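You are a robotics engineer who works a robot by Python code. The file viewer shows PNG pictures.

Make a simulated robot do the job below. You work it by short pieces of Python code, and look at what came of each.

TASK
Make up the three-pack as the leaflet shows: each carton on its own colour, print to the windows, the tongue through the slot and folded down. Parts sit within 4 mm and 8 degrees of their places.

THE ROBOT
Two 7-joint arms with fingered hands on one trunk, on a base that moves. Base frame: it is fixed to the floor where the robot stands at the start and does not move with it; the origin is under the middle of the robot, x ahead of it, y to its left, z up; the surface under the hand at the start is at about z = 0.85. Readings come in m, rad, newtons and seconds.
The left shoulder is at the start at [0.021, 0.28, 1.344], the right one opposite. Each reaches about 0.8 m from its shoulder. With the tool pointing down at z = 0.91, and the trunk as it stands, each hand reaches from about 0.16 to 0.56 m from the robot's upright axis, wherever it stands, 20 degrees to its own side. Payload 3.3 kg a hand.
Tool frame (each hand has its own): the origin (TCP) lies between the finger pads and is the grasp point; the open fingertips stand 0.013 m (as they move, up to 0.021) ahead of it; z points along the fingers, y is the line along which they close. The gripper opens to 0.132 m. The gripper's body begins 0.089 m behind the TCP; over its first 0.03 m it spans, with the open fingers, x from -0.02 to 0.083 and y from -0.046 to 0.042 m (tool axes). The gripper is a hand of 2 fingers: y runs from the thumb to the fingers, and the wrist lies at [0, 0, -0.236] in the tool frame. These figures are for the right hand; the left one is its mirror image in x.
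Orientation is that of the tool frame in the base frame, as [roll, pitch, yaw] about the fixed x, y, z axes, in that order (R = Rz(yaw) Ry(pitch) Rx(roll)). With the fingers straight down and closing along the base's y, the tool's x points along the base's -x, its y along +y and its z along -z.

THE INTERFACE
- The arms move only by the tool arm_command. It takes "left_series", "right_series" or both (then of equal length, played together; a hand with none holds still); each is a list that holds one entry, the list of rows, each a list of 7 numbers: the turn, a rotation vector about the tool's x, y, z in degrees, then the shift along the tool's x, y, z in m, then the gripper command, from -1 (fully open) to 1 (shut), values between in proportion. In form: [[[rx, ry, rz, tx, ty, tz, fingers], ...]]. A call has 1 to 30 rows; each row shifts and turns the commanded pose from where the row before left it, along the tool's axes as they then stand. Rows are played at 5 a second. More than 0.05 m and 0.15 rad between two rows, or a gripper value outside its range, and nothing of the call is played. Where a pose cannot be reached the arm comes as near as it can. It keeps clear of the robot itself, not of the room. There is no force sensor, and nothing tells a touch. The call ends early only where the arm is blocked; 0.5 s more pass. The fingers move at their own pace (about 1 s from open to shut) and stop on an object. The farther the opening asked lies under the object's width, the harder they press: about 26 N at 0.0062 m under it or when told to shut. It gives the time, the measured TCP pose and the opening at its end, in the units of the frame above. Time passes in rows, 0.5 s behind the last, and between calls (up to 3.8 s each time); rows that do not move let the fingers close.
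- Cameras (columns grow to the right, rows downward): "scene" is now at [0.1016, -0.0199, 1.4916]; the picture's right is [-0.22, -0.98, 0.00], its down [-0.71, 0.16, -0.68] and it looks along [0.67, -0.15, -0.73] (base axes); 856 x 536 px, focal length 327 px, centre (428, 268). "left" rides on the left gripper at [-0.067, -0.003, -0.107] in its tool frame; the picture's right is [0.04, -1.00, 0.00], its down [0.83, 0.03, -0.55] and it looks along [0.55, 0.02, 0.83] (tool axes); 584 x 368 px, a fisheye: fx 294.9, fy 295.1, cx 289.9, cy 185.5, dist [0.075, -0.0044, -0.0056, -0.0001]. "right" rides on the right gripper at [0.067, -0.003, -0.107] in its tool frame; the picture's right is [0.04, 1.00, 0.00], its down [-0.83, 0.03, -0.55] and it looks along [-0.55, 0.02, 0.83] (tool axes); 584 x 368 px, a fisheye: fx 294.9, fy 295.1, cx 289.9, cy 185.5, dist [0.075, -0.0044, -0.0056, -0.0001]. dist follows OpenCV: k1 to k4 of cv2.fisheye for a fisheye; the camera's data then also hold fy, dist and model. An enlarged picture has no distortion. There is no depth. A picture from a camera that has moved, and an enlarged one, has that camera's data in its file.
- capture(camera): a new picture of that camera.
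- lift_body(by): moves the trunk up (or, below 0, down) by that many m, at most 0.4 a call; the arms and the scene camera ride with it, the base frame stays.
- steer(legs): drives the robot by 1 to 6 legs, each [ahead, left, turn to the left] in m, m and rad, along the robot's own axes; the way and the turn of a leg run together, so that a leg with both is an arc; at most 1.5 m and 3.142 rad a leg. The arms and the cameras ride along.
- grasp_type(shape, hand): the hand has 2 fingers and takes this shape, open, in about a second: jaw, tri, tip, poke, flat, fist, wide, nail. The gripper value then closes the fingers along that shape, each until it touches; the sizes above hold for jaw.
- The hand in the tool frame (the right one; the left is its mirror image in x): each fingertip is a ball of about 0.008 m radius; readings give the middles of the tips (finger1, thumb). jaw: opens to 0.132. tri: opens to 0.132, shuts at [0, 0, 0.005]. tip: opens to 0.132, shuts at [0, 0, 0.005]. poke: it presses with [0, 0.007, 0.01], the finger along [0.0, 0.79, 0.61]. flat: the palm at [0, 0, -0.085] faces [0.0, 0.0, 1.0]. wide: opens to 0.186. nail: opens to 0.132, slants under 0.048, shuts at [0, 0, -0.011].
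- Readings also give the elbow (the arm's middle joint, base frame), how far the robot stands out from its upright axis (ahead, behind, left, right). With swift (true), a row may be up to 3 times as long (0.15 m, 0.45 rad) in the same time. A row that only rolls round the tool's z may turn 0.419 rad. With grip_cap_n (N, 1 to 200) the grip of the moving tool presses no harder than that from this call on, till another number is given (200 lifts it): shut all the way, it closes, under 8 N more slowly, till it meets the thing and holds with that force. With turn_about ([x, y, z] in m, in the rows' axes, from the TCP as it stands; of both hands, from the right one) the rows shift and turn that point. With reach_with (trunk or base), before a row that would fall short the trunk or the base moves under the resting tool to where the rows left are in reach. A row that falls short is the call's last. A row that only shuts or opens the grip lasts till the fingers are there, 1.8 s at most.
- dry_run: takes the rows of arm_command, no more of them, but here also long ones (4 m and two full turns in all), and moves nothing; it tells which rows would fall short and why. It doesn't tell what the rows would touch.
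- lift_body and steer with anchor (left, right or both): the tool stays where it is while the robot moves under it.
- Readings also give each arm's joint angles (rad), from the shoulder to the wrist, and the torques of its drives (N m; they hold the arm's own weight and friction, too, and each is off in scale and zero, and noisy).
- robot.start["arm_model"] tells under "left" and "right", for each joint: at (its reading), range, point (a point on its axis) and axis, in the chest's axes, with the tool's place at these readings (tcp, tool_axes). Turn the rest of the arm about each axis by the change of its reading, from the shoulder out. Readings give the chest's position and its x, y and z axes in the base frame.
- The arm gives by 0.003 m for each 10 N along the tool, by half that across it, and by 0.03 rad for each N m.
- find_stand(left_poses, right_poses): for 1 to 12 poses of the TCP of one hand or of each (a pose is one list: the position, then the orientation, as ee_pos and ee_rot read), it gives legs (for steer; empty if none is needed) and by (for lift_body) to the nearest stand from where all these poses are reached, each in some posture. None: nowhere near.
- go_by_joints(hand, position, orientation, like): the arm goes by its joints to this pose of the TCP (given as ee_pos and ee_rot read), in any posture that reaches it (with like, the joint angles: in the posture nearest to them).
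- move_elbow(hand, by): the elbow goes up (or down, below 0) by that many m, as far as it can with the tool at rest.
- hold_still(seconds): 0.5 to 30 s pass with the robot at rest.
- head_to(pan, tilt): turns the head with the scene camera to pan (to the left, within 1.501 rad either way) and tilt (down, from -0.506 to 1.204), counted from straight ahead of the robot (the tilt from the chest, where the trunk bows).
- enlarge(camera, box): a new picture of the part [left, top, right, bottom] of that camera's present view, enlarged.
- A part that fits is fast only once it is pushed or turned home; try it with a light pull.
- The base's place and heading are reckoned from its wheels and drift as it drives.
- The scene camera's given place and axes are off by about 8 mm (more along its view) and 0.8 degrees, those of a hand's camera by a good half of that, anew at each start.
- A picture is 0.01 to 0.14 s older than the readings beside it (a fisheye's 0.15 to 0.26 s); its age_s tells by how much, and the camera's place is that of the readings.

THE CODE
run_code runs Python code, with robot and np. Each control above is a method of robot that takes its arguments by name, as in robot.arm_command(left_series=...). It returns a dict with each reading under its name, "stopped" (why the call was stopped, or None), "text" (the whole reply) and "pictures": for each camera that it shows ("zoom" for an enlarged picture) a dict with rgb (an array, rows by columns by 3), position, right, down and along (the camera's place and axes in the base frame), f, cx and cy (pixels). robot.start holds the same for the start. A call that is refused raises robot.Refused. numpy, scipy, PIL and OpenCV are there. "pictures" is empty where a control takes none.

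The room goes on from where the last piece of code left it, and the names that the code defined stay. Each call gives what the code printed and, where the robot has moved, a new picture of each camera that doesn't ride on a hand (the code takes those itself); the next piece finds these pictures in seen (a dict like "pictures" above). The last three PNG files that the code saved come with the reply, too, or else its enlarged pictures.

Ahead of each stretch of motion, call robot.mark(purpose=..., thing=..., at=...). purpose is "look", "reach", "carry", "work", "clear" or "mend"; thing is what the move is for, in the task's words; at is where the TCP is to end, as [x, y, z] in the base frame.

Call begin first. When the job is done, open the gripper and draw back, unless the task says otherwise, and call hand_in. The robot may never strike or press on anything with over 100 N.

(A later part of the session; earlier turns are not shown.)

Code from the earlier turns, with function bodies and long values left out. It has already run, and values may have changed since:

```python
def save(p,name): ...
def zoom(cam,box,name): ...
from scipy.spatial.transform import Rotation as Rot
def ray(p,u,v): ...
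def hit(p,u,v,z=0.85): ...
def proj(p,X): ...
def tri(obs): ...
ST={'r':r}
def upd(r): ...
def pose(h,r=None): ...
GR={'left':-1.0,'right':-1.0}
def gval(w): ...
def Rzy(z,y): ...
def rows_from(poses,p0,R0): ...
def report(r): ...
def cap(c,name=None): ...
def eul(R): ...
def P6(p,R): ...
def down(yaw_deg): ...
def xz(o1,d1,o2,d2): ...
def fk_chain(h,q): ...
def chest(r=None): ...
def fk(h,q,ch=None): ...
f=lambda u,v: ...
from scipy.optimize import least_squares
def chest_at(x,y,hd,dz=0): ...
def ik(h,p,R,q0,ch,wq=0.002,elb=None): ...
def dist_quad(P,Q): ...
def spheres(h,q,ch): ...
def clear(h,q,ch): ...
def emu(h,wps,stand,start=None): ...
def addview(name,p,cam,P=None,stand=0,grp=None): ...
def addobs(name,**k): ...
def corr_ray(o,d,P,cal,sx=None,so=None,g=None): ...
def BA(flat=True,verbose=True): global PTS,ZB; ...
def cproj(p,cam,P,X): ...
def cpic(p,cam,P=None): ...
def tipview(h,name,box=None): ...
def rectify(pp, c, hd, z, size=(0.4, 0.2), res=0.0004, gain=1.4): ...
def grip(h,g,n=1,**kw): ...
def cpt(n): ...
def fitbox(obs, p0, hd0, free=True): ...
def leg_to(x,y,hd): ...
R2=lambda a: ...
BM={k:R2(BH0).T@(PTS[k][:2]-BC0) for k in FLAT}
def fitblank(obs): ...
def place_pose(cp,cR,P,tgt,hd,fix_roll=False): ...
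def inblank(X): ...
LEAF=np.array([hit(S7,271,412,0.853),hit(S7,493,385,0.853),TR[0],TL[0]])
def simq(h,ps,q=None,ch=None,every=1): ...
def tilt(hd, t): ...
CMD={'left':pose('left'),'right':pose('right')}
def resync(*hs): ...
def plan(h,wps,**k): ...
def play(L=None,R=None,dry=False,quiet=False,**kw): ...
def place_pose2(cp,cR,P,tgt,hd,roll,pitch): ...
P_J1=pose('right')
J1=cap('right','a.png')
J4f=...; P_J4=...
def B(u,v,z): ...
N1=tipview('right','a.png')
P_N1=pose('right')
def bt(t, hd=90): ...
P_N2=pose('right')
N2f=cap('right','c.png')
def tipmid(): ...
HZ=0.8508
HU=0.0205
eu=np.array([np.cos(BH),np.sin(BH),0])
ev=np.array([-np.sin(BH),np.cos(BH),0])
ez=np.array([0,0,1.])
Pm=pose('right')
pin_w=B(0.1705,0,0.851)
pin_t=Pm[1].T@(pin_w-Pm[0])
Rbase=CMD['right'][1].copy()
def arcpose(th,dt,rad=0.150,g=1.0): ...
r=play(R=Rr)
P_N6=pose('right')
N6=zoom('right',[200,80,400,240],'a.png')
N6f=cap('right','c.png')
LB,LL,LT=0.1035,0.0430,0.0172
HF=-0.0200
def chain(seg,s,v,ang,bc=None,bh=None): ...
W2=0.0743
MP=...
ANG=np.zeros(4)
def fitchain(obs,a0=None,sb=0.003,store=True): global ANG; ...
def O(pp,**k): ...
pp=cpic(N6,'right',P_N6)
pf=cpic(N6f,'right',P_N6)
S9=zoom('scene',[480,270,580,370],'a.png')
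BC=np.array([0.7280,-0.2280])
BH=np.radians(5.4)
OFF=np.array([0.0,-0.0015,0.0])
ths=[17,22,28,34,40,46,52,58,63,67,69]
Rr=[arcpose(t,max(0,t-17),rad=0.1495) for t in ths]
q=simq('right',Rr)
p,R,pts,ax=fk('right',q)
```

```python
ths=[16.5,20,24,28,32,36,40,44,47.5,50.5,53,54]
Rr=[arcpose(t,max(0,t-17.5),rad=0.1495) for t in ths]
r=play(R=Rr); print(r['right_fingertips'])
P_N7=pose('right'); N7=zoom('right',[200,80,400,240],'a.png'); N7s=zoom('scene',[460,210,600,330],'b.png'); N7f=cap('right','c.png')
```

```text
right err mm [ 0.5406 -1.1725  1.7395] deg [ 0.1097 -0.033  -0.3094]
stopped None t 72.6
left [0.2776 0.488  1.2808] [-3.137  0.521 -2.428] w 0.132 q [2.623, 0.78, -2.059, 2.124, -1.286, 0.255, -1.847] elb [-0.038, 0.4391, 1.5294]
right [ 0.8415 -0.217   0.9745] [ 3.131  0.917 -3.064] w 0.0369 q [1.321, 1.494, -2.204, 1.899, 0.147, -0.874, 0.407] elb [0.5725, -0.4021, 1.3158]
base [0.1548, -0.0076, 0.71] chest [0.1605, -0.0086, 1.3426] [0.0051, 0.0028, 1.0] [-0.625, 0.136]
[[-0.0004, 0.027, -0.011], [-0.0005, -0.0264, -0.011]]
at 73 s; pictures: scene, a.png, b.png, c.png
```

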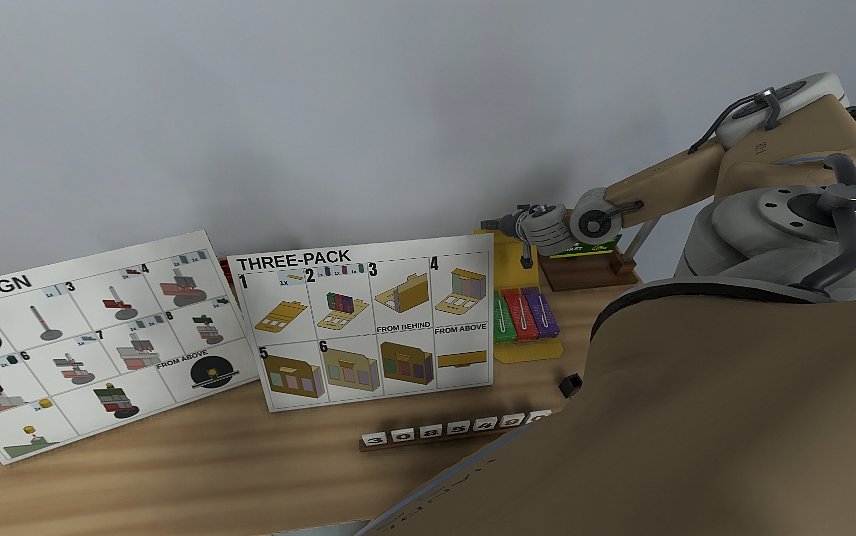

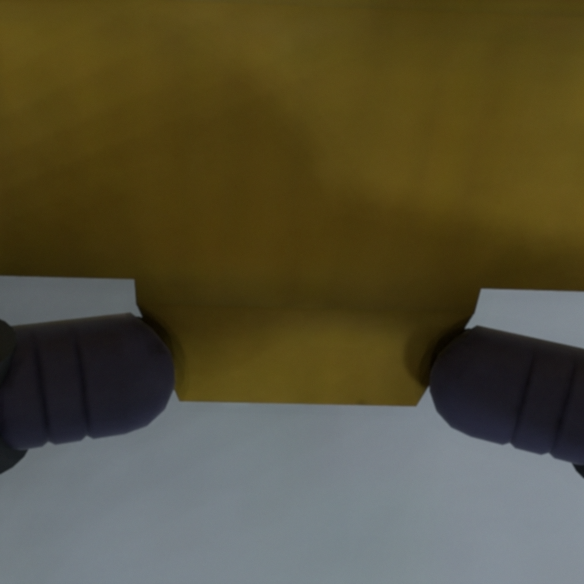

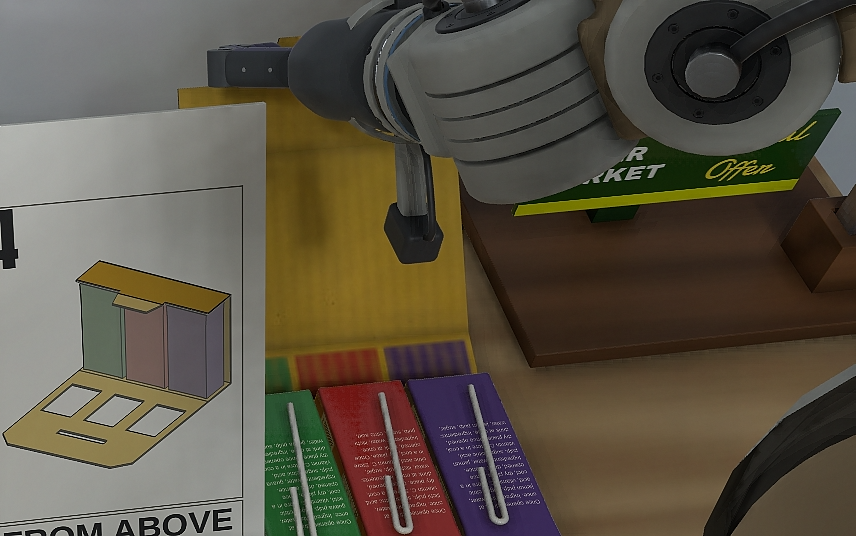

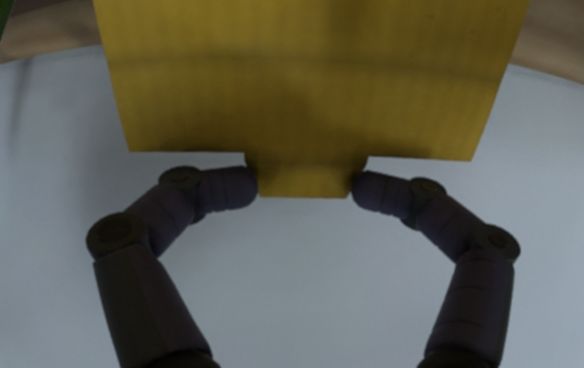

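```python
S10=zoom('scene',[480,270,580,370],'a.png')
S10b=zoom('scene',[488,255,548,300],'b.png')
N7t=zoom('right',[100,0,500,120],'c.png')
pp=cpic(N7,'right',P_N7); pf=cpic(N7f,'right',P_N7)
_=fitchain(O(pp,trR=(134,279),trL=(481,289),tongR=(180,401),tongL=(417,406))+O(pf,topR=(128,151),topL=(471,161),crR=(108,62),crL=(505,78)),[54,0,0,0],sb=0.02)
ps=cpic(N7s,'scene'); print('hinge R',inblank(hit(ps,469,335,ZB)),'pf',inblank(hit(ps,464,341,ZB)),inblank(hit(ps,384,347,ZB)))
```

```text
angles [56.9 -8.   2.6 -0. ] +- [  0.2   0.7   1.5 100. ] base [ 0.726  -0.2277] 5.4 rms 1.95
hinge R [ 10.5991 -78.7057   0.    ] pf [  6.9414 -74.5285   0.    ] [  8.6138 -29.8593   0.    ]
at 73 s; pictures: a.png, b.png, c.png
```

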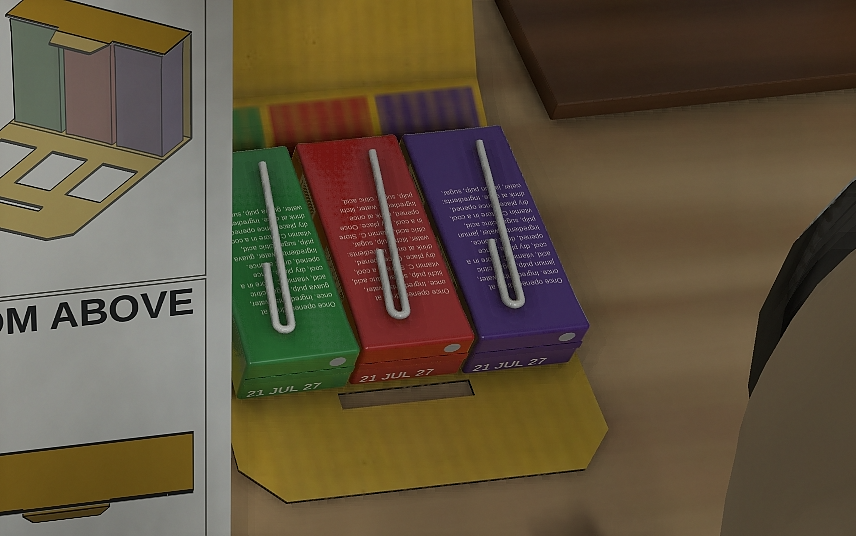

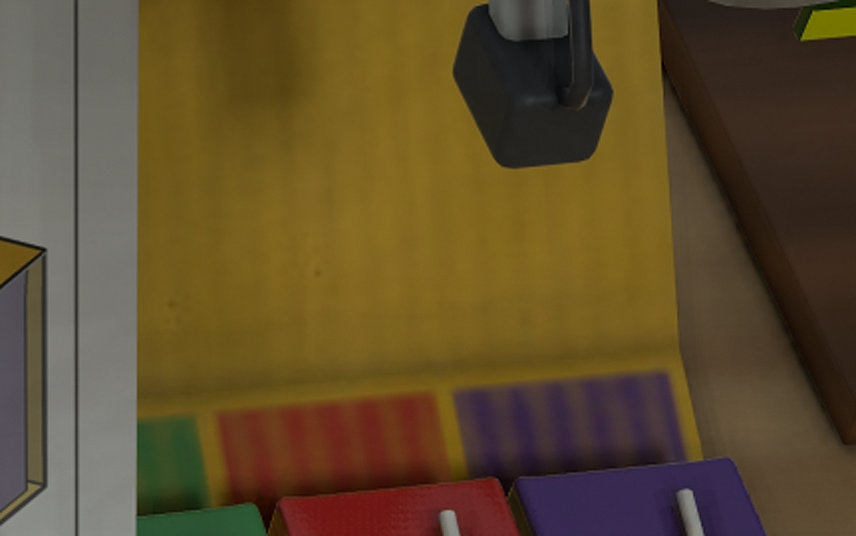

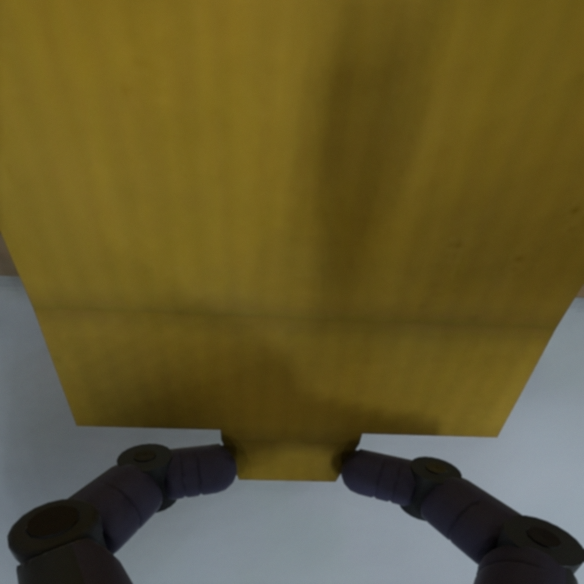

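```python
# absolute panel angles: front (0 = flat, up positive), base, back, lid, tongue; anchored at the front crease
def chain2(seg,s,v,A,c,bh,zf=0.8512):
    al,be,th,ph,ps=np.radians(A); d=lambda a:np.array([np.cos(a),np.sin(a)])
    o=np.array([HF,0.0]); o2=o+(HU-HF)*d(be)
    if seg=='base': q=o+(s-HF)*d(be)
    elif seg=='back': q=o2+s*d(th)
    elif seg=='lid': q=o2+LB*d(th)+s*d(ph)
    elif seg=='tong': q=o2+LB*d(th)+LL*d(ph)+s*d(ps)
    elif seg=='front': q=o+s*np.array([-np.cos(al),np.sin(al)])
    return np.array([*(c+R2(bh)@np.array([q[0],v])),zf+q[1]])
for k in ('pfR','pfL','pnR','pnL','gfL','gnL'): MP[k]=('base',*BM[k])
MP['rfR_']=('base',0.0152,-0.022);MP['rfL_']=('base',0.0152,0.022);MP['gfR']=('base',0.0152,0.0264)
def fit2(obs,A0,sA=(100,)*5,sb=0.03,sz=0.0005,camfree=None):
    A0=np.array(A0,float)
    def f(x):
        e=[(proj(pp,chain2(*MP[n],A0+x[:5],BC+x[5:7],BH+x[7],0.8512+x[8]))[0]-[u,v])/pp['f']/(0.002) for pp,n,u,v in obs]
        return np.concatenate(e+[x[:5]/np.array(sA),x[5:7]/sb,[x[7]/(sb*5),x[8]/sz]])
    s=least_squares(f,np.zeros(9),x_scale=[1]*5+[0.001,0.001,0.01,0.001]); x=s.x
    cov=np.linalg.inv(s.jac.T@s.jac)
    print('front,base,back,lid,tongue',(A0+x[:5]).round(1),'+-',np.sqrt(np.diag(cov))[:5].round(1),'centre',BC+x[5:7],np.degrees(BH+x[7]).round(2),'zf',round(0.8512+x[8],4),'rms',np.sqrt((s.fun[:-9]**2).mean()).round(2))
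    return A0+x[:5],BC+x[5:7],BH+x[7]
p9=cpic(S9,'scene'); print('before:')
_,c9,h9=fit2(O(p9,FLf=(282,468),FRf=(577,435),FRs=(599,395),sfL=(332,361),sfR=(462,347),snR=(467,363),wRfR=(487,180),wRnR=(532,287),wMfL=(303,199),wMnR=(418,299)),[0,0,14,14,14],sA=(0.01,0.01,1,1,1))
p10=cpic(S10,'scene'); p10b=cpic(S10b,'scene'); pt=cpic(N7t,'right',P_N7)
print('now, scene only')
fit2(O(p10,FLf=(287,503),FRf=(585,470),FRs=(608,429),FLs=(236,469),sfL=(338,393),sfR=(470,380),snR=(475,396))+O(p10b,pfR=(668,371),pfL=(454,389),rfR_=(434,391),rfL_=(218,410),hbR=(680,352))+O(ps,topL=(178,88)),[0,10,50,50,50],sA=(0.01,100,100,100,100))
print('all')
res=fit2(O(p10,FLf=(287,503),FRf=(585,470),FRs=(608,429),FLs=(236,469),sfL=(338,393),sfR=(470,380),snR=(475,396))+O(p10b,pfR=(668,371),pfL=(454,389),rfR_=(434,391),rfL_=(218,410),hbR=(680,352))+O(pp,trR=(134,279),trL=(481,289),tongR=(180,401),tongL=(417,406))+O(pt,topR=(76,425),topL=(498,437),crR=(35,305),crL=(556,327)),[0,10,50,50,50],sA=(0.01,100,100,100,100))
```

```text
before:
front,base,back,lid,tongue [-0.  0. 14. 14. 14.] +- [0. 0. 1. 1. 1.] centre [ 0.7294 -0.2262] 4.51 zf 0.8512 rms 0.17
now, scene only
front,base,back,lid,tongue [-0.  21.2 40.9 49.6 50. ] +- [  0.    3.8   6.6  19.9 100. ] centre [ 0.7148 -0.2268] 4.09 zf 0.8512 rms 0.31
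all
front,base,back,lid,tongue [-0.  15.7 47.1 49.6 50. ] +- [0.  1.1 0.5 0.4 1.2] centre [ 0.7147 -0.2266] 4.51 zf 0.851 rms 0.87
at 73 s; pictures: none, as the robot has not moved
```

```python
print(ST['r']['right_joint torques'])
robot.mark(purpose='mend',thing='base strip of the pack',at=list(map(float,CMD['right'][0]+np.array([0.002,0,-0.011]))))
p0,R0=CMD['right']
dd=eu*0.002+ez*-0.0115
r=play(R=[(p0+dd*t,R0,1.0) for t in (0.15,0.4,0.65,0.87,1.0)]); print(r['right_joint torques'])
P_N8=pose('right'); N8t=zoom('right',[100,0,500,120],'c.png')
S11=zoom('scene',[480,270,580,370],'a.png'); S11b=zoom('scene',[488,255,548,300],'b.png')
```

```text
[5.1, 2.8, 3.99, 0.91, 0.82, -0.01, -0.04]
right err mm [-0.1499 -3.1674  0.9395] deg [-0.0436  0.1269 -0.262 ]
stopped None t 74.4
left [0.2774 0.488  1.2808] [-3.137  0.521 -2.428] w 0.132 q [2.623, 0.78, -2.059, 2.124, -1.286, 0.255, -1.847] elb [-0.038, 0.4391, 1.5294]
right [ 0.8428 -0.2188  0.9622] [ 3.135  0.914 -3.06 ] w 0.0368 q [1.286, 1.456, -2.22, 1.855, 0.192, -0.864, 0.415] elb [0.5794, -0.3947, 1.3098]
base [0.1548, -0.0076, 0.71] chest [0.1603, -0.0085, 1.3426] [0.005, 0.0029, 1.0] [-0.625, 0.136]
[5.67, 3.3, 4.54, 0.31, 1.08, -0.24, 0.05]
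at 75 s; pictures: scene, c.png, a.png, b.png
```

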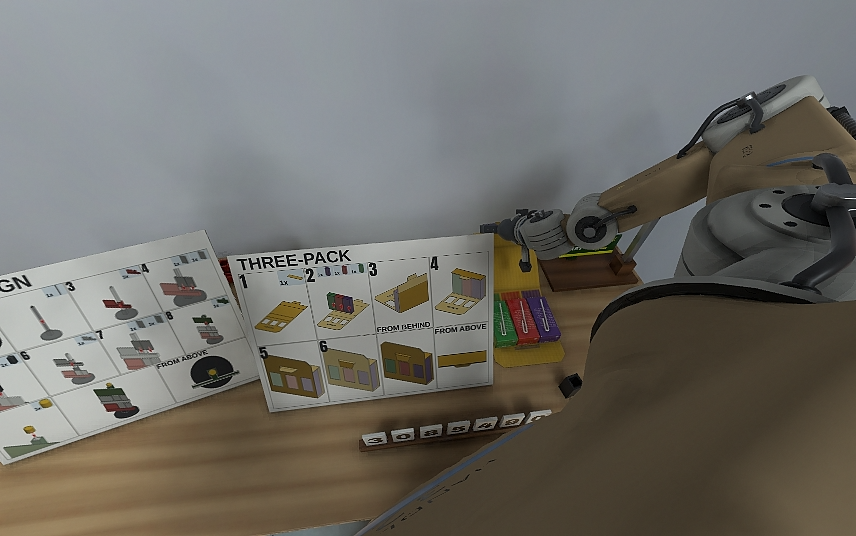

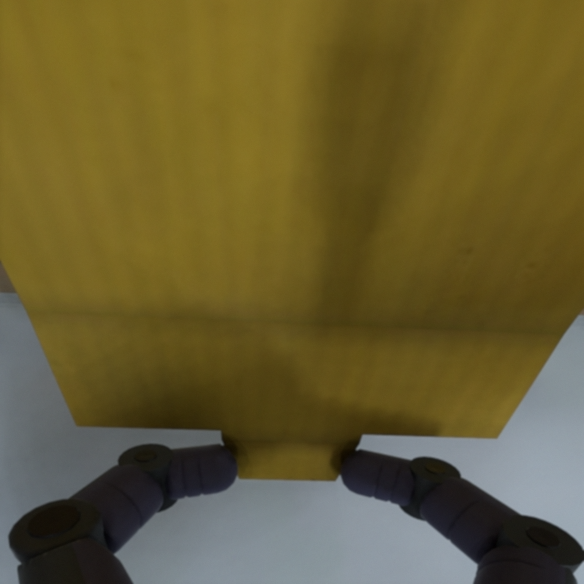

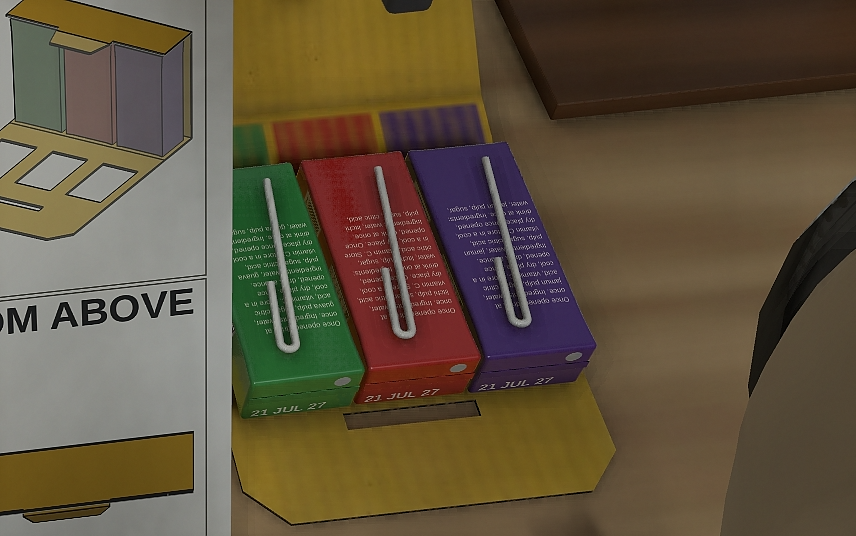

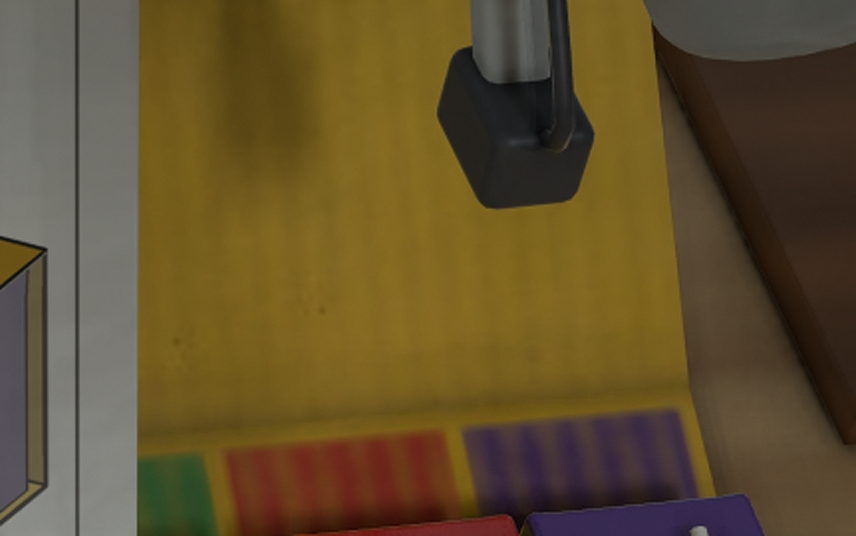

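```python
p10=cpic(S11,'scene'); p10b=cpic(S11b,'scene'); pt=cpic(N8t,'right',P_N8)
res=fit2(O(p10,FLf=(291,525),FRf=(592,491),FRs=(616,450),FLs=(241,491),sfL=(343,414),sfR=(476,401),snR=(481,416))+O(p10b,pfR=(679,408),pfL=(462,428),rfR_=(444,429),rfL_=(225,449),hbR=(690,388))+O(pt,topR=(76,425),topL=(498,438),crR=(33,313),crL=(563,334),trR=(220,430),trL=(361,434),tongR=(239,478),tongL=(336,480)),[0,10,50,50,50],sA=(0.01,100,100,100,100))
```

```text
front,base,back,lid,tongue [-0.  14.8 40.5 43.8 47.5] +- [0.  1.3 0.6 0.4 1.2] centre [ 0.7064 -0.2279] 4.35 zf 0.8507 rms 1.66
at 75 s; pictures: none, as the robot has not moved
```

```python
robot.mark(purpose='mend',thing='let go of the tongue',at=list(map(float,CMD['right'][0])))
r=grip('right',gval(0.066)); print(r['right_joint torques'])
P_N9=pose('right'); N9t=zoom('right',[100,0,500,120],'c.png')
S12=zoom('scene',[480,270,580,370],'a.png'); S12b=zoom('scene',[470,215,570,300],'b.png')
```

```text
stopped None t 75.7
left [0.2774 0.488  1.2807] [-3.137  0.521 -2.428] w 0.132 q [2.623, 0.78, -2.059, 2.124, -1.286, 0.255, -1.847] elb [-0.038, 0.4391, 1.5294]
right [ 0.8425 -0.2172  0.9621] [ 3.135  0.916 -3.062] w 0.066 q [1.288, 1.454, -2.218, 1.854, 0.188, -0.864, 0.417] elb [0.5794, -0.3947, 1.3098]
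base [0.1548, -0.0076, 0.71] chest [0.1603, -0.0085, 1.3426] [0.0049, 0.0029, 1.0] [-0.625, 0.136]
[[-0.0003, 0.0409, 0.0011], [0.0003, -0.0418, 0.0009]]
[5.65, 3.37, 4.11, 0.71, 1.04, -0.2, 0.0]
at 76 s; pictures: scene, c.png, a.png, b.png
```

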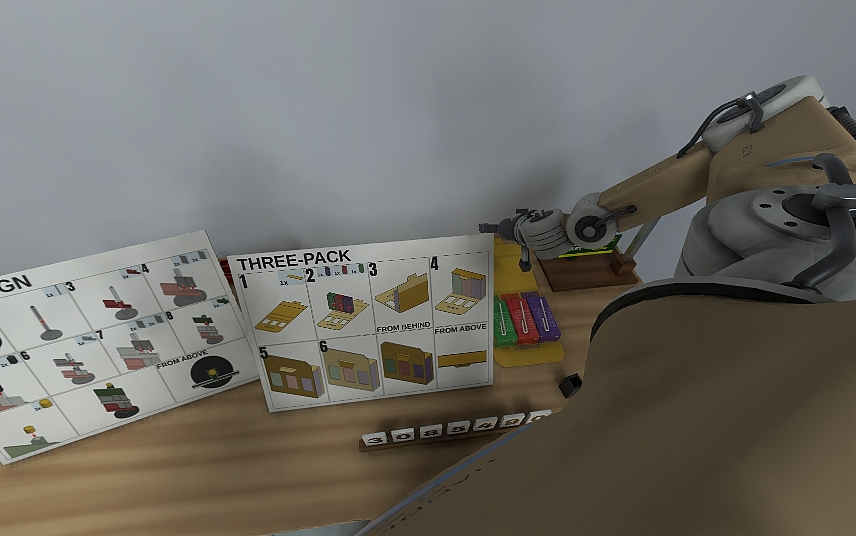

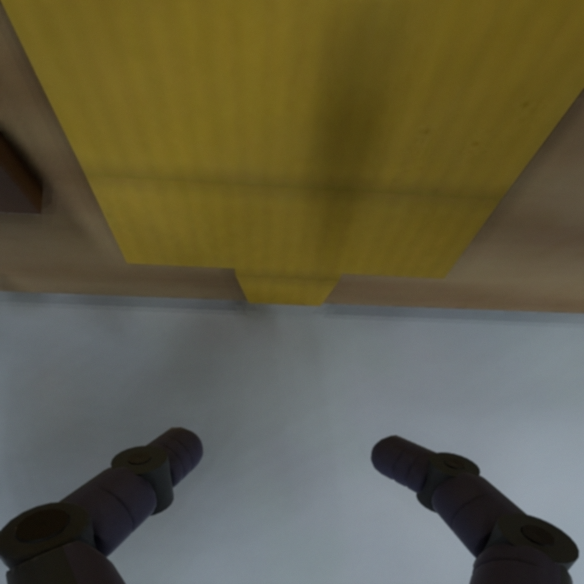

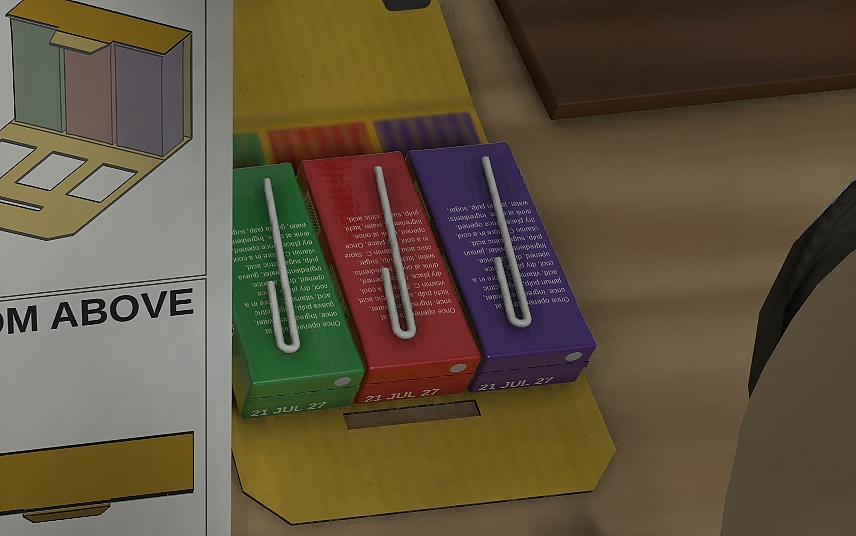

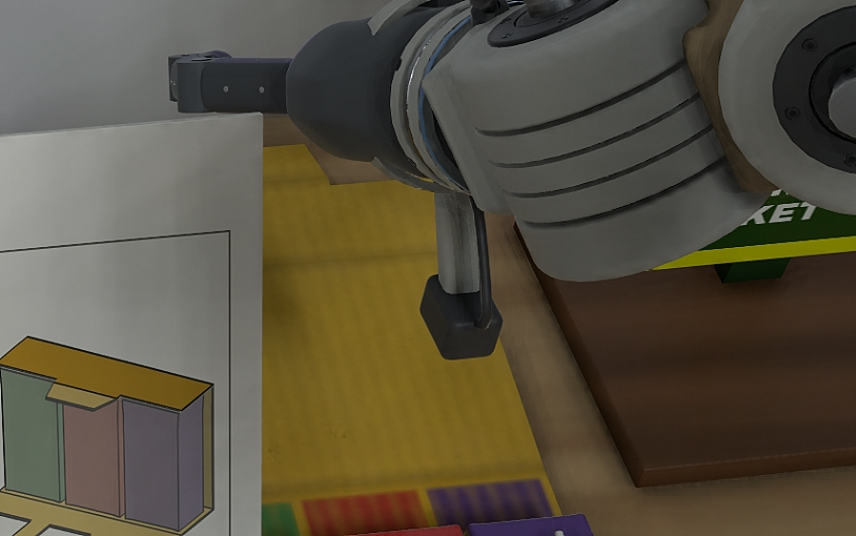

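```python
p10=cpic(S12,'scene'); p10b=cpic(S12b,'scene'); pt=cpic(N9t,'right',P_N9)
res=fit2(O(p10,FLf=(291,525),FRf=(592,491),FRs=(616,450),FLs=(241,491),sfL=(343,414),sfR=(476,401),snR=(481,416),pfR=(469,112),pfL=(374,121),rfR_=(366,122),rfL_=(267,130))+O(p10b,tongR=(305,144),trR=(331,184))+O(pt,topR=(126,263),topL=(446,277),crR=(86,172),crL=(505,194),trR=(234,269),trL=(343,275),tongR=(248,302),tongL=(324,305)),[0,0,10,10,10],sA=(0.01,100,100,100,100))
```

```text
front,base,back,lid,tongue [ 0.  15.3  3.5 10.5  7.3] +- [0.  2.1 0.7 0.4 1.1] centre [ 0.7038 -0.227 ] 4.47 zf 0.851 rms 1.41
at 76 s; pictures: none, as the robot has not moved
```

```python
ob1=O(p10,FLf=(291,525),FRf=(592,491),FRs=(616,450),FLs=(241,491),sfL=(343,414),sfR=(476,401),snR=(481,416),pfR=(469,112),pfL=(374,121),rfR_=(366,122),rfL_=(267,130))
ob2=O(p10b,tongR=(305,144),trR=(331,184))
ob3=O(pt,topR=(126,263),topL=(446,277),crR=(86,172),crL=(505,194),trR=(234,269),trL=(343,275),tongR=(248,302),tongL=(324,305))
fit2(ob1,[0,0,10,10,10],sA=(0.01,100,1,1,1))
fit2(ob1+ob2,[0,0,8,8,8],sA=(0.01,0.01,100,1,1))
fit2(ob3,[0,0,8,8,8],sA=(0.01,0.01,100,100,100))
fit2(ob1+ob2+ob3,[0,0,8,8,8],sA=(0.01,0.01,100,100,100))
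p9=cpic(S9,'scene')
fit2(O(p9,FLf=(282,468),FRf=(577,435),FRs=(599,395),sfL=(332,361),sfR=(462,347),snR=(467,363)),[0,0,14,14,14],sA=(0.01,0.01,1,1,1))
Sx=zoom('scene',[505,262,555,305],'a.png')
```

```text
front,base,back,lid,tongue [-0.   5.4 10.  10.  10. ] +- [0.  2.7 1.  1.  1. ] centre [ 0.7057 -0.2267] 4.17 zf 0.8512 rms 0.27
front,base,back,lid,tongue [-0.   0.   9.2  8.   8. ] +- [0.  0.  1.2 1.  1. ] centre [ 0.7062 -0.2269] 4.2 zf 0.8513 rms 0.53
front,base,back,lid,tongue [ 0.  -0.   9.5 10.4  7.3] +- [0.  0.  0.3 0.4 1.1] centre [ 0.7034 -0.2286] 4.95 zf 0.8512 rms 1.35
front,base,back,lid,tongue [ 0.   0.   9.  10.5  7.3] +- [0.  0.  0.3 0.4 1.1] centre [ 0.7036 -0.2272] 4.51 zf 0.8517 rms 1.49
front,base,back,lid,tongue [-0.  0. 14. 14. 14.] +- [0. 0. 1. 1. 1.] centre [ 0.7295 -0.2266] 4.36 zf 0.8512 rms 0.16
at 76 s; pictures: a.png
```

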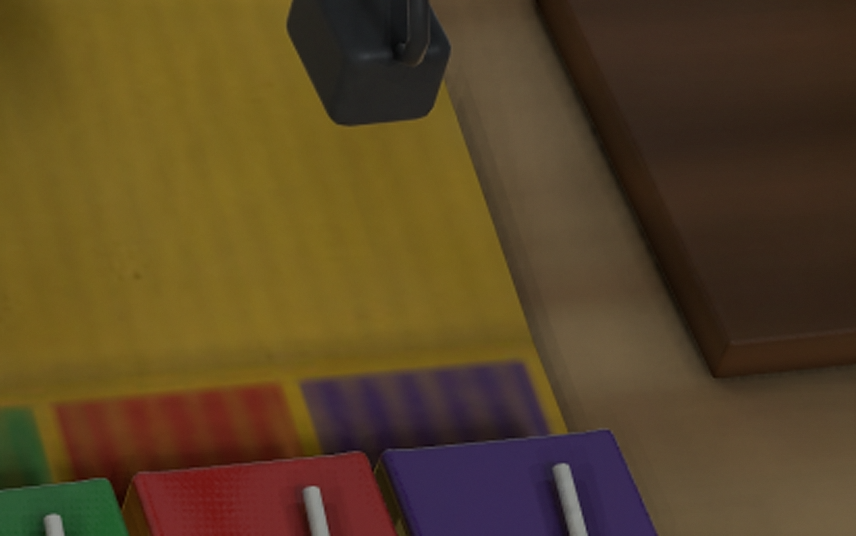

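```python
robot.mark(purpose='mend',thing='back panel: hook a finger under it',at=[0.87,-0.26,0.90])
r=upd(robot.grasp_type(shape='poke',hand='right')); print(r['right_gripper_width'],r['right_fingertips'],r['right_shape'])
K1=tipview('right','a.png'); K1s=zoom('scene',[460,190,560,270],'b.png')
```

```text
0.0 [[-0.0009, 0.0095, -0.0318], [-0.0006, 0.0025, 0.0043]] poke
at 77 s; pictures: scene, a.png, b.png
```

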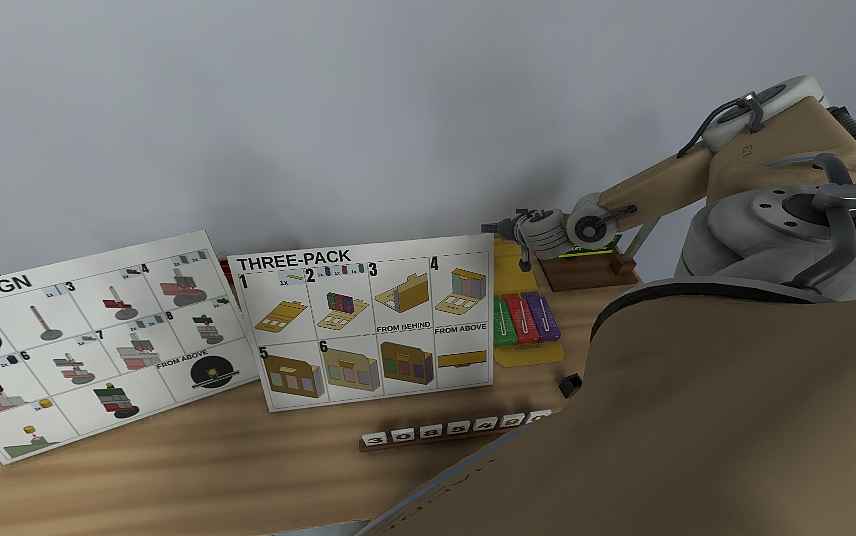

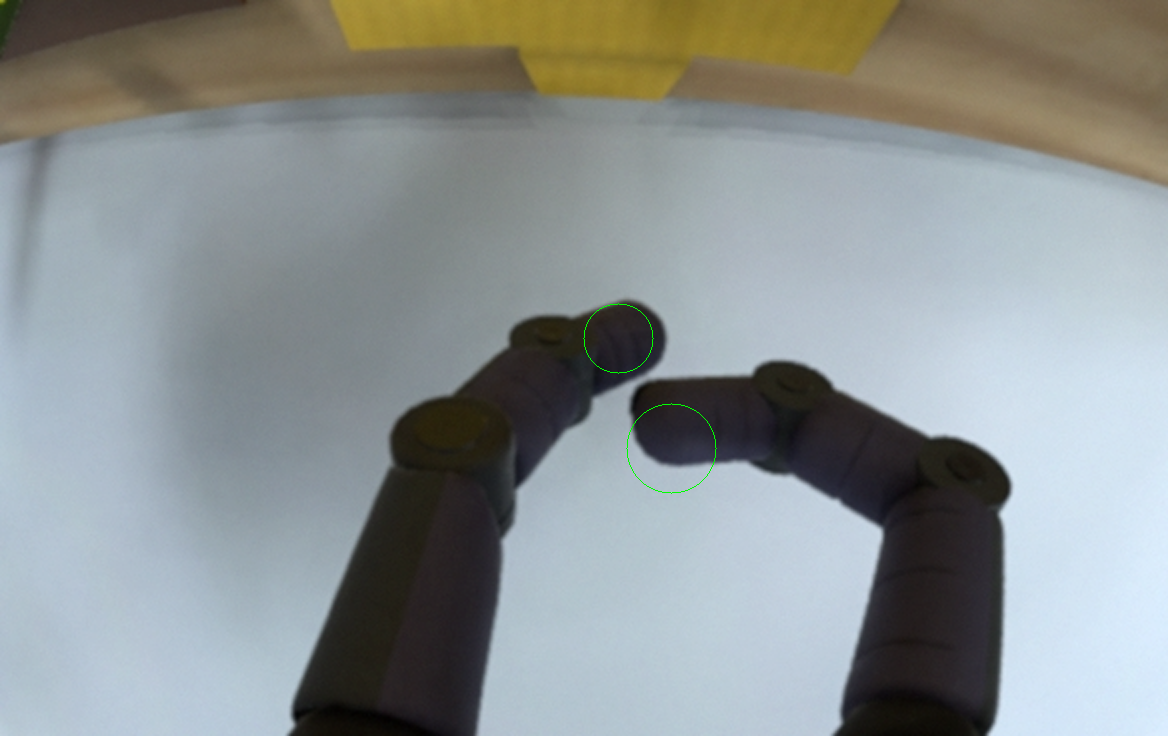

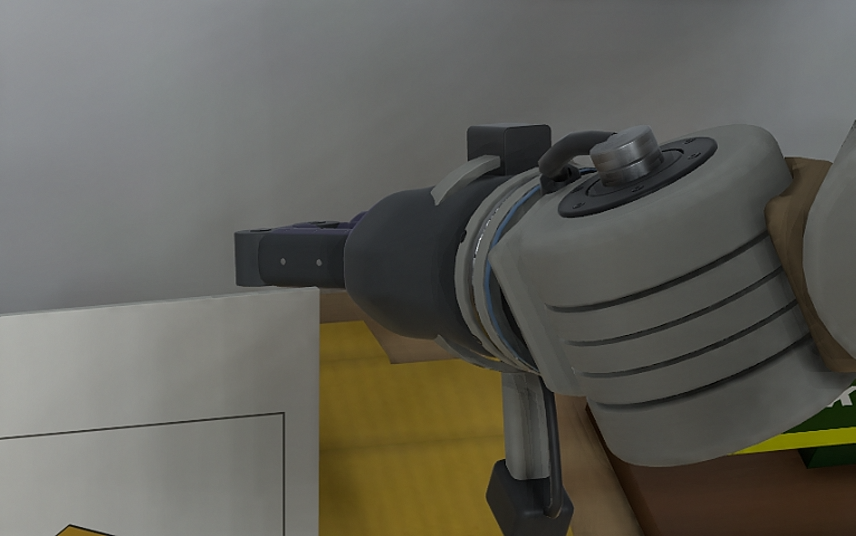

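```python
def toolpt(p,h,P,u,v,x):
    o,d=ray(cpic(p,h,P),u,v); o=P[1].T@(o-P[0]); d=P[1].T@d; return (o+d*(x-o[0])/d[0])*1000
P=pose('right')
for n,uv in dict(tDIP=(548,336),tPIP=(445,436),fDIP=(792,384),fPIP=(965,466)).items(): print(n,toolpt(K1,'right',P,uv[0]/2,uv[1]/2,0.0105))
print('balls',toolpt(K1,'right',P,629/2,338/2,0),toolpt(K1,'right',P,673/2,423/2,0))
print('jaw 0.06', [toolpt(J1,'right',P_J1,*uv,0.0105) for uv in [(188,173),(122,228),(431,179),(481,234)]])
print('jaw 0.028',[toolpt(J4f,'right',P_J4,*uv,0.0105) for uv in [(229,172),(152,221),(401,174),(463,228)]])
print('jaw 0.132',[toolpt(N1,'right',P_N1,uv[0]/2,uv[1]/2,0.0105) for uv in [(289,341),(243,451),(938,367),(976,470)]])
print('nail 0.048',[toolpt(N2f,'right',P_N2,*uv,0.0105) for uv in [(169,175),(106,231),(434,188),(505,241)]])
BC=np.array([0.7045,-0.2275]); BH=np.radians(4.6)
eu=np.array([np.cos(BH),np.sin(BH),0]); ev=np.array([-np.sin(BH),np.cos(BH),0])
print('sign',inblank([0.7895,-0.333,0.897]),'post',inblank([0.8318,-0.4,0.963]),'leaf',inblank(LEAF[2]),inblank(LEAF[1]),'sleeve',inblank(PTS['sl3']),'disc',inblank([0.53,-0.43,0.86]))
```

```text
tDIP [ 10.5    -12.7413 -14.1448]
tPIP [ 10.5    -26.8684 -43.4877]
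fDIP [ 10.5     30.2327 -27.5814]
fPIP [ 10.5     54.167  -49.2803]
balls [0.     4.7969 3.8213] [  0.      10.4735 -25.9054]
jaw 0.06 [array([ 10.5   , -45.5385, -18.0583]), array([ 10.5   , -57.9371, -49.7582]), array([ 10.5   ,  49.0015, -16.933 ]), array([ 10.5   ,  54.0467, -49.3524])]
jaw 0.028 [array([ 10.5   , -31.9419, -14.2083]), array([ 10.5   , -51.7471, -43.9184]), array([ 10.5   ,  36.3534, -11.6651]), array([ 10.5   ,  48.2338, -44.5593])]
jaw 0.132 [array([ 10.5   , -64.1744, -15.6258]), array([ 10.5   , -58.9545, -47.4556]), array([ 10.5   ,  66.8554, -17.6867]), array([ 10.5   ,  57.2266, -48.6157])]
nail 0.048 [array([ 10.5   , -52.545 , -17.2104]), array([ 10.5   , -62.7679, -49.1226]), array([ 10.5   ,  47.8349, -20.9617]), array([ 10.5   ,  62.3735, -50.8517])]
sign [  76.2652 -111.9771   45.458 ] post [ 113.0556 -182.1537  111.458 ] leaf [-45.6737  93.5042 263.5069] [-192.3371   93.423     1.458 ] sleeve [-213.152   -35.6363   44.2818] disc [-190.1782 -187.853     8.458 ]
at 77 s; pictures: none, as the robot has not moved
```

```python
r=upd(robot.grasp_type(shape='nail',hand='right')); GR['right']=-1.0
resync('right')
TIPN=np.array([0,-0.0004,-0.0108])
def bt(t,hd=90): return tilt(np.degrees(BH)+hd,t)
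def tp(u,v,z,R,tip=TIPN): return B(u,v,z)-R@tip
R16=bt(16)
Rr=plan('right',[(tp(0.175,0,0.945,bt(30)),bt(30),gval(0.05)),(tp(0.197,0,0.89,R16),R16,gval(0.022))],v=0.03,w=0.11)
simq('right',Rr,every=3); d=play(R=Rr,dry=True)
r=play(R=Rr); print(r['right_fingertips'],inblank(tipmid()))
P_K2=pose('right'); K2=zoom('right',[100,0,500,200],'a.png')
```

```text
[ 1.33  1.45 -2.18  1.81  0.   -0.81  0.52] 0.0 (np.float64(0.032), 'wrist')
[ 1.45  1.3  -2.07  1.48 -0.54 -0.39  0.74] 0.0 (np.float64(0.07), 'wrist')
[ 1.32  0.94 -2.1   0.79 -0.65  0.17  0.71] 0.0 (np.float64(0.098), 'fore')
[ 1.27  0.85 -2.14  0.6  -0.64  0.31  0.71] 0.0 (np.float64(0.085), 'fore')
every row is in reach
right fingertips at the last pose, as now bent (base frame): [[0.9, -0.139, 0.874], [0.913, -0.282, 0.874]]
right err mm [-0.7007  1.0634 -0.6184] deg [0.1819 0.202  0.3032]
stopped None t 80.3
left [0.2771 0.488  1.2808] [-3.137  0.521 -2.428] w 0.132 q [2.627, 0.782, -2.058, 2.131, -1.288, 0.257, -1.843] elb [-0.0422, 0.4382, 1.5302]
right [ 0.9031 -0.21    0.879 ] [ 3.138  0.276 -3.057] w 0.0388 q [1.267, 0.888, -2.061, 0.649, -0.684, 0.26, 0.66] elb [0.6335, -0.2462, 1.27]
base [0.1548, -0.0076, 0.71] chest [0.1614, -0.0071, 1.3421] [0.0055, 0.0036, 1.0] [-0.625, 0.136]
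[[0.0007, 0.0213, -0.0106], [-0.0002, -0.0285, -0.0114]] [196.1449  -2.1373  37.961 ]
at 80 s; pictures: scene, a.png
```

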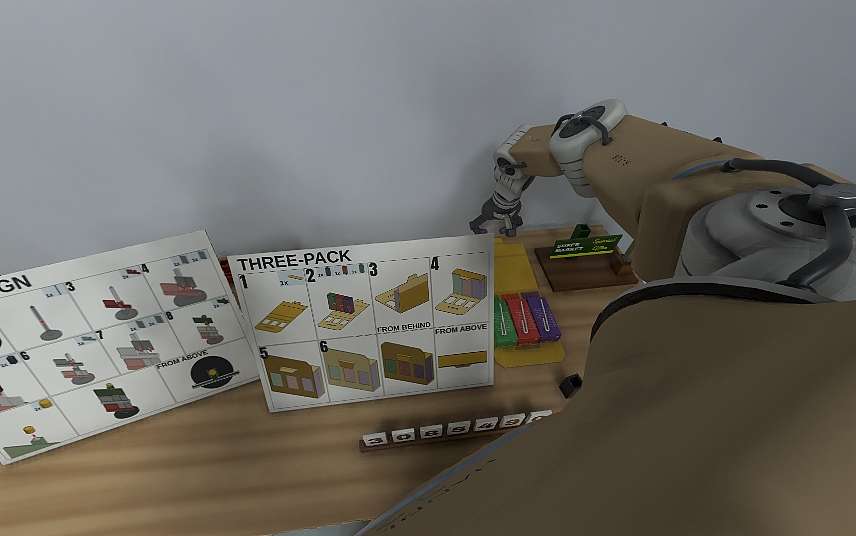

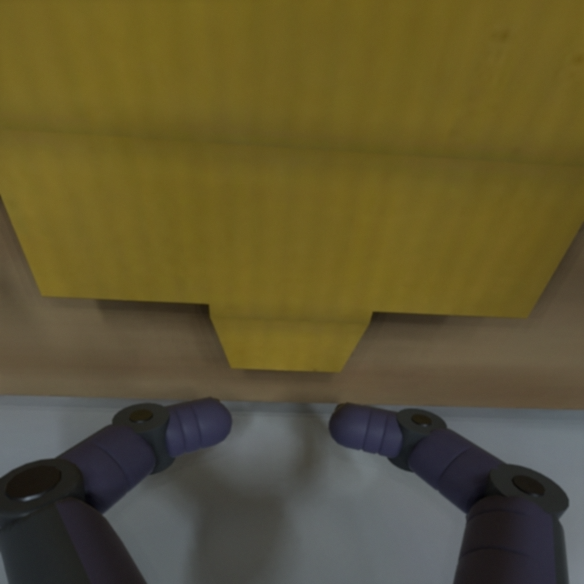

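```python
pt=cpic(K2,'right',P_K2)
ob3=O(pt,topR=(41,295),topL=(529,317),trR=(208,303),trL=(373,312),tongR=(231,368),tongL=(340,372))
A,c,bh=fit2(ob3,[0,3,9,9,9],sA=(0.01,0.01,100,1,3))
for n in ('tongL','tongR','topL','topR'): print(n,inblank(chain2(*MP[n],A,c,bh)))
```

```text
front,base,back,lid,tongue [0.  3.  7.6 9.  9.9] +- [0.  0.  0.5 1.  1.1] centre [ 0.7038 -0.2294] 4.64 zf 0.8512 rms 1.15
tongL [181.5312  17.7168  25.2367]
tongR [181.5586 -21.0832  25.2367]
topL [159.6107  72.6013  21.4925]
topR [159.716  -75.9987  21.4925]
at 80 s; pictures: none, as the robot has not moved
```

```python
BC=np.array([0.7040,-0.2288]); BH=np.radians(4.6)
def roller(be,th,rb,gap=0.0098):
    e=lambda a:np.array([np.cos(np.radians(a)),np.sin(np.radians(a))])
    return np.array([HF,0.8512])+0.0405*e(be)+rb*e(th)-gap*e(th+90)
g22=gval(0.018)
OFF=np.array([-0.0005,0.0005,0.0])
wp=[(0.196,0.872),(0.190,0.8632),(0.180,0.8625),(0.1735,0.8635)]+[tuple(roller(b,t,rb)) for b,t,rb in [(5,13,0.154),(8,20,0.154),(11,26,0.154),(14,32,0.1535),(17,37,0.153),(19,40,0.153)]]
print(np.array(wp))
Rr=[(tp(u,0,z,R16)-OFF,R16,g22) for u,z in wp]
Rr=[((CMD['right'][0]+Rr[0][0])/2,R16,g22)]+Rr
d=play(R=Rr,dry=True)
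robot.mark(purpose='mend',thing='set the front crease by lifting the back',at=list(map(float,Rr[-1][0])))
r=play(R=Rr,grip_cap_n=12); print(r['right_fingertips'],inblank(tipmid()))
P_K3=pose('right'); K3=zoom('right',[100,0,500,200],'a.png'); K3s=zoom('scene',[480,230,590,370],'b.png')
```

```text
[[0.196  0.872 ]
 [0.19   0.8632]
 [0.18   0.8625]
 [0.1735 0.8635]
 [0.1726 0.8798]
 [0.1682 0.9003]
 [0.1625 0.9176]
 [0.1547 0.934 ]
 [0.1468 0.9473]
 [0.1418 0.9552]]
every row is in reach
right fingertips at the last pose, as now bent (base frame): [[0.845, -0.198, 0.956], [0.849, -0.243, 0.955]]
right err mm [ 1.9239 -0.9095  1.0568] deg [-0.043   0.126   0.1229]
stopped None t 83.0
left [0.2774 0.4881 1.2807] [-3.137  0.521 -2.428] w 0.132 q [2.623, 0.782, -2.058, 2.128, -1.288, 0.255, -1.845] elb [-0.0375, 0.4377, 1.5334]
right [ 0.8507 -0.2182  0.9459] [-3.141  0.277 -3.059] w 0.0182 q [1.492, 1.25, -1.927, 1.319, -0.93, -0.106, 0.716] elb [0.6167, -0.3387, 1.3213]
base [0.1548, -0.0076, 0.71] chest [0.1602, -0.0079, 1.3415] [0.0053, 0.0031, 1.0] [-0.625, 0.136]
[[-0.0006, 0.0166, -0.0111], [0.0011, -0.0179, -0.0112]] [143.7893  -1.8503 105.0149]
at 83 s; pictures: scene, a.png, b.png
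```

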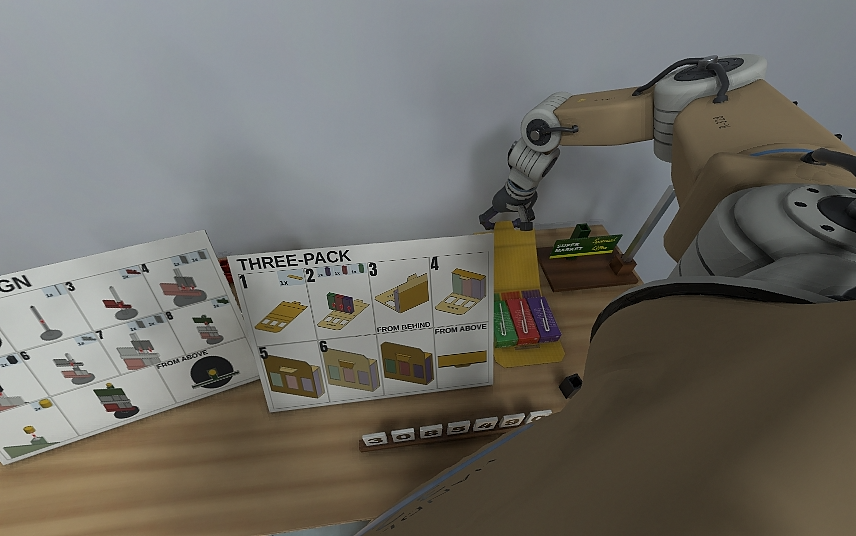

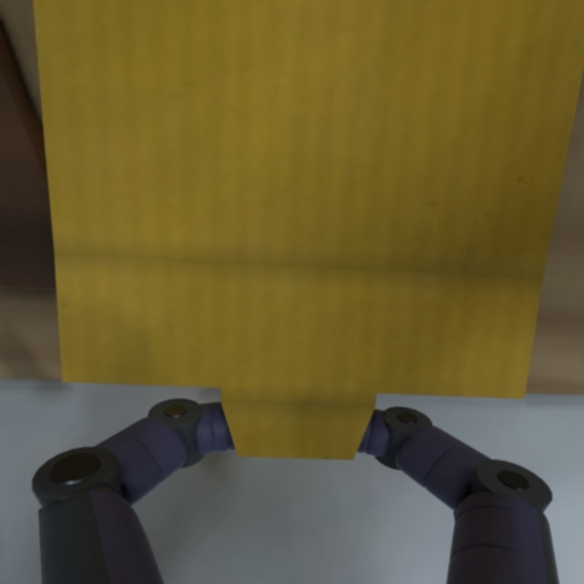

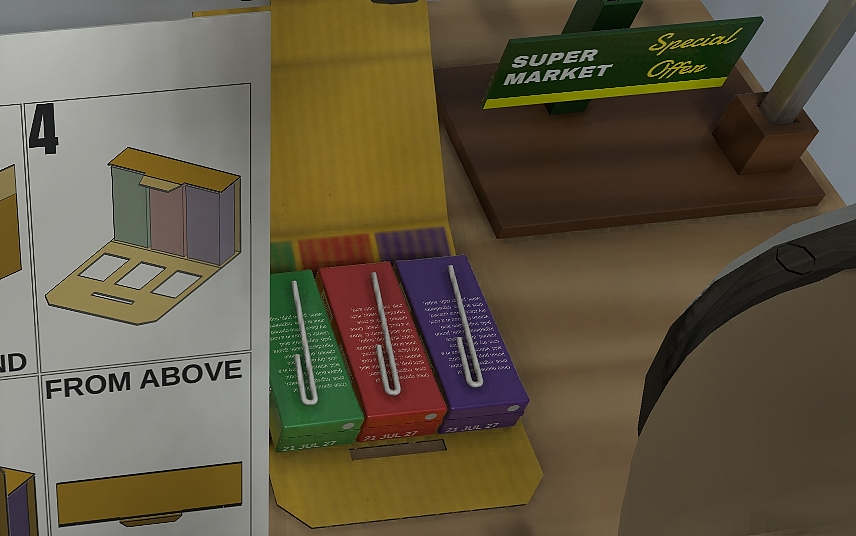

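```python
pt=cpic(K3,'right',P_K3); ps=cpic(K3s,'scene')
ob1=O(ps,FLf=(313,528),FRf=(526,505),FRs=(543,475),sfL=(350,449),sfR=(443,440),snR=(447,451),pfR=(444,227),pfL=(375,234),rfR_=(369,234),rfL_=(297,240),crR=(432,52))
ob3=O(pt,topR=(62,381),topL=(526,398),crR=(55,253),crL=(543,277),trR=(220,387),trL=(377,393),tongR=(236,455),tongL=(354,459))
A,c,bh=fit2(ob1+ob3,[0,19,40,45,50],sA=(0.01,100,100,100,100))
for n in ('tongL','topL','crL','hbL'): print(n,inblank(chain2(*MP[n],A,c,bh)))
```

```text
front,base,back,lid,tongue [-0.  14.2 42.4 42.  40. ] +- [0.  1.3 0.6 0.4 1.7] centre [ 0.7061 -0.2275] 4.53 zf 0.8508 rms 0.91
tongL [142.9597  20.3717 119.2646]
topL [126.1292  75.2922 104.8696]
crL [97.8864 75.3265 79.4464]
hbL [21.505  75.4193  9.6028]
at 83 s; pictures: none, as the robot has not moved
```

```python
BC=np.array([0.7052,-0.2282])
OFF=np.array([0.001,0.0,0.0005])
wp=[tuple(roller(b,t,rb,0.0115)) for b,t,rb in [(15,45,0.154),(16,49,0.1535),(17,53,0.153),(18,56.5,0.153),(18.5,58,0.153)]]
Rr=[(tp(u,0,z,R16)-OFF,R16,g22) for u,z in wp]
r=play(R=Rr); print(r['right_fingertips'],inblank(tipmid()))
P_K4=pose('right'); K4=zoom('right',[100,0,500,200],'a.png'); K4s=zoom('scene',[480,230,590,370],'b.png')
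```

```text
right err mm [ 2.8793  0.1018 -0.2265] deg [ 0.0361 -0.04    0.2562]
stopped None t 84.3
left [0.2774 0.488  1.2807] [-3.137  0.521 -2.428] w 0.132 q [2.623, 0.78, -2.058, 2.126, -1.288, 0.255, -1.847] elb [-0.0375, 0.4377, 1.5334]
right [ 0.8189 -0.2187  0.9766] [ 3.141  0.28  -3.057] w 0.0182 q [1.578, 1.372, -1.876, 1.567, -1.073, -0.202, 0.801] elb [0.5992, -0.3688, 1.3345]
base [0.1548, -0.0076, 0.71] chest [0.1601, -0.0081, 1.3415] [0.0052, 0.003, 1.0] [-0.625, 0.136]
[[-0.0006, 0.0166, -0.0111], [0.0011, -0.0179, -0.0112]] [110.777   -0.3201 135.7043]
at 84 s; pictures: scene, a.png, b.png
```

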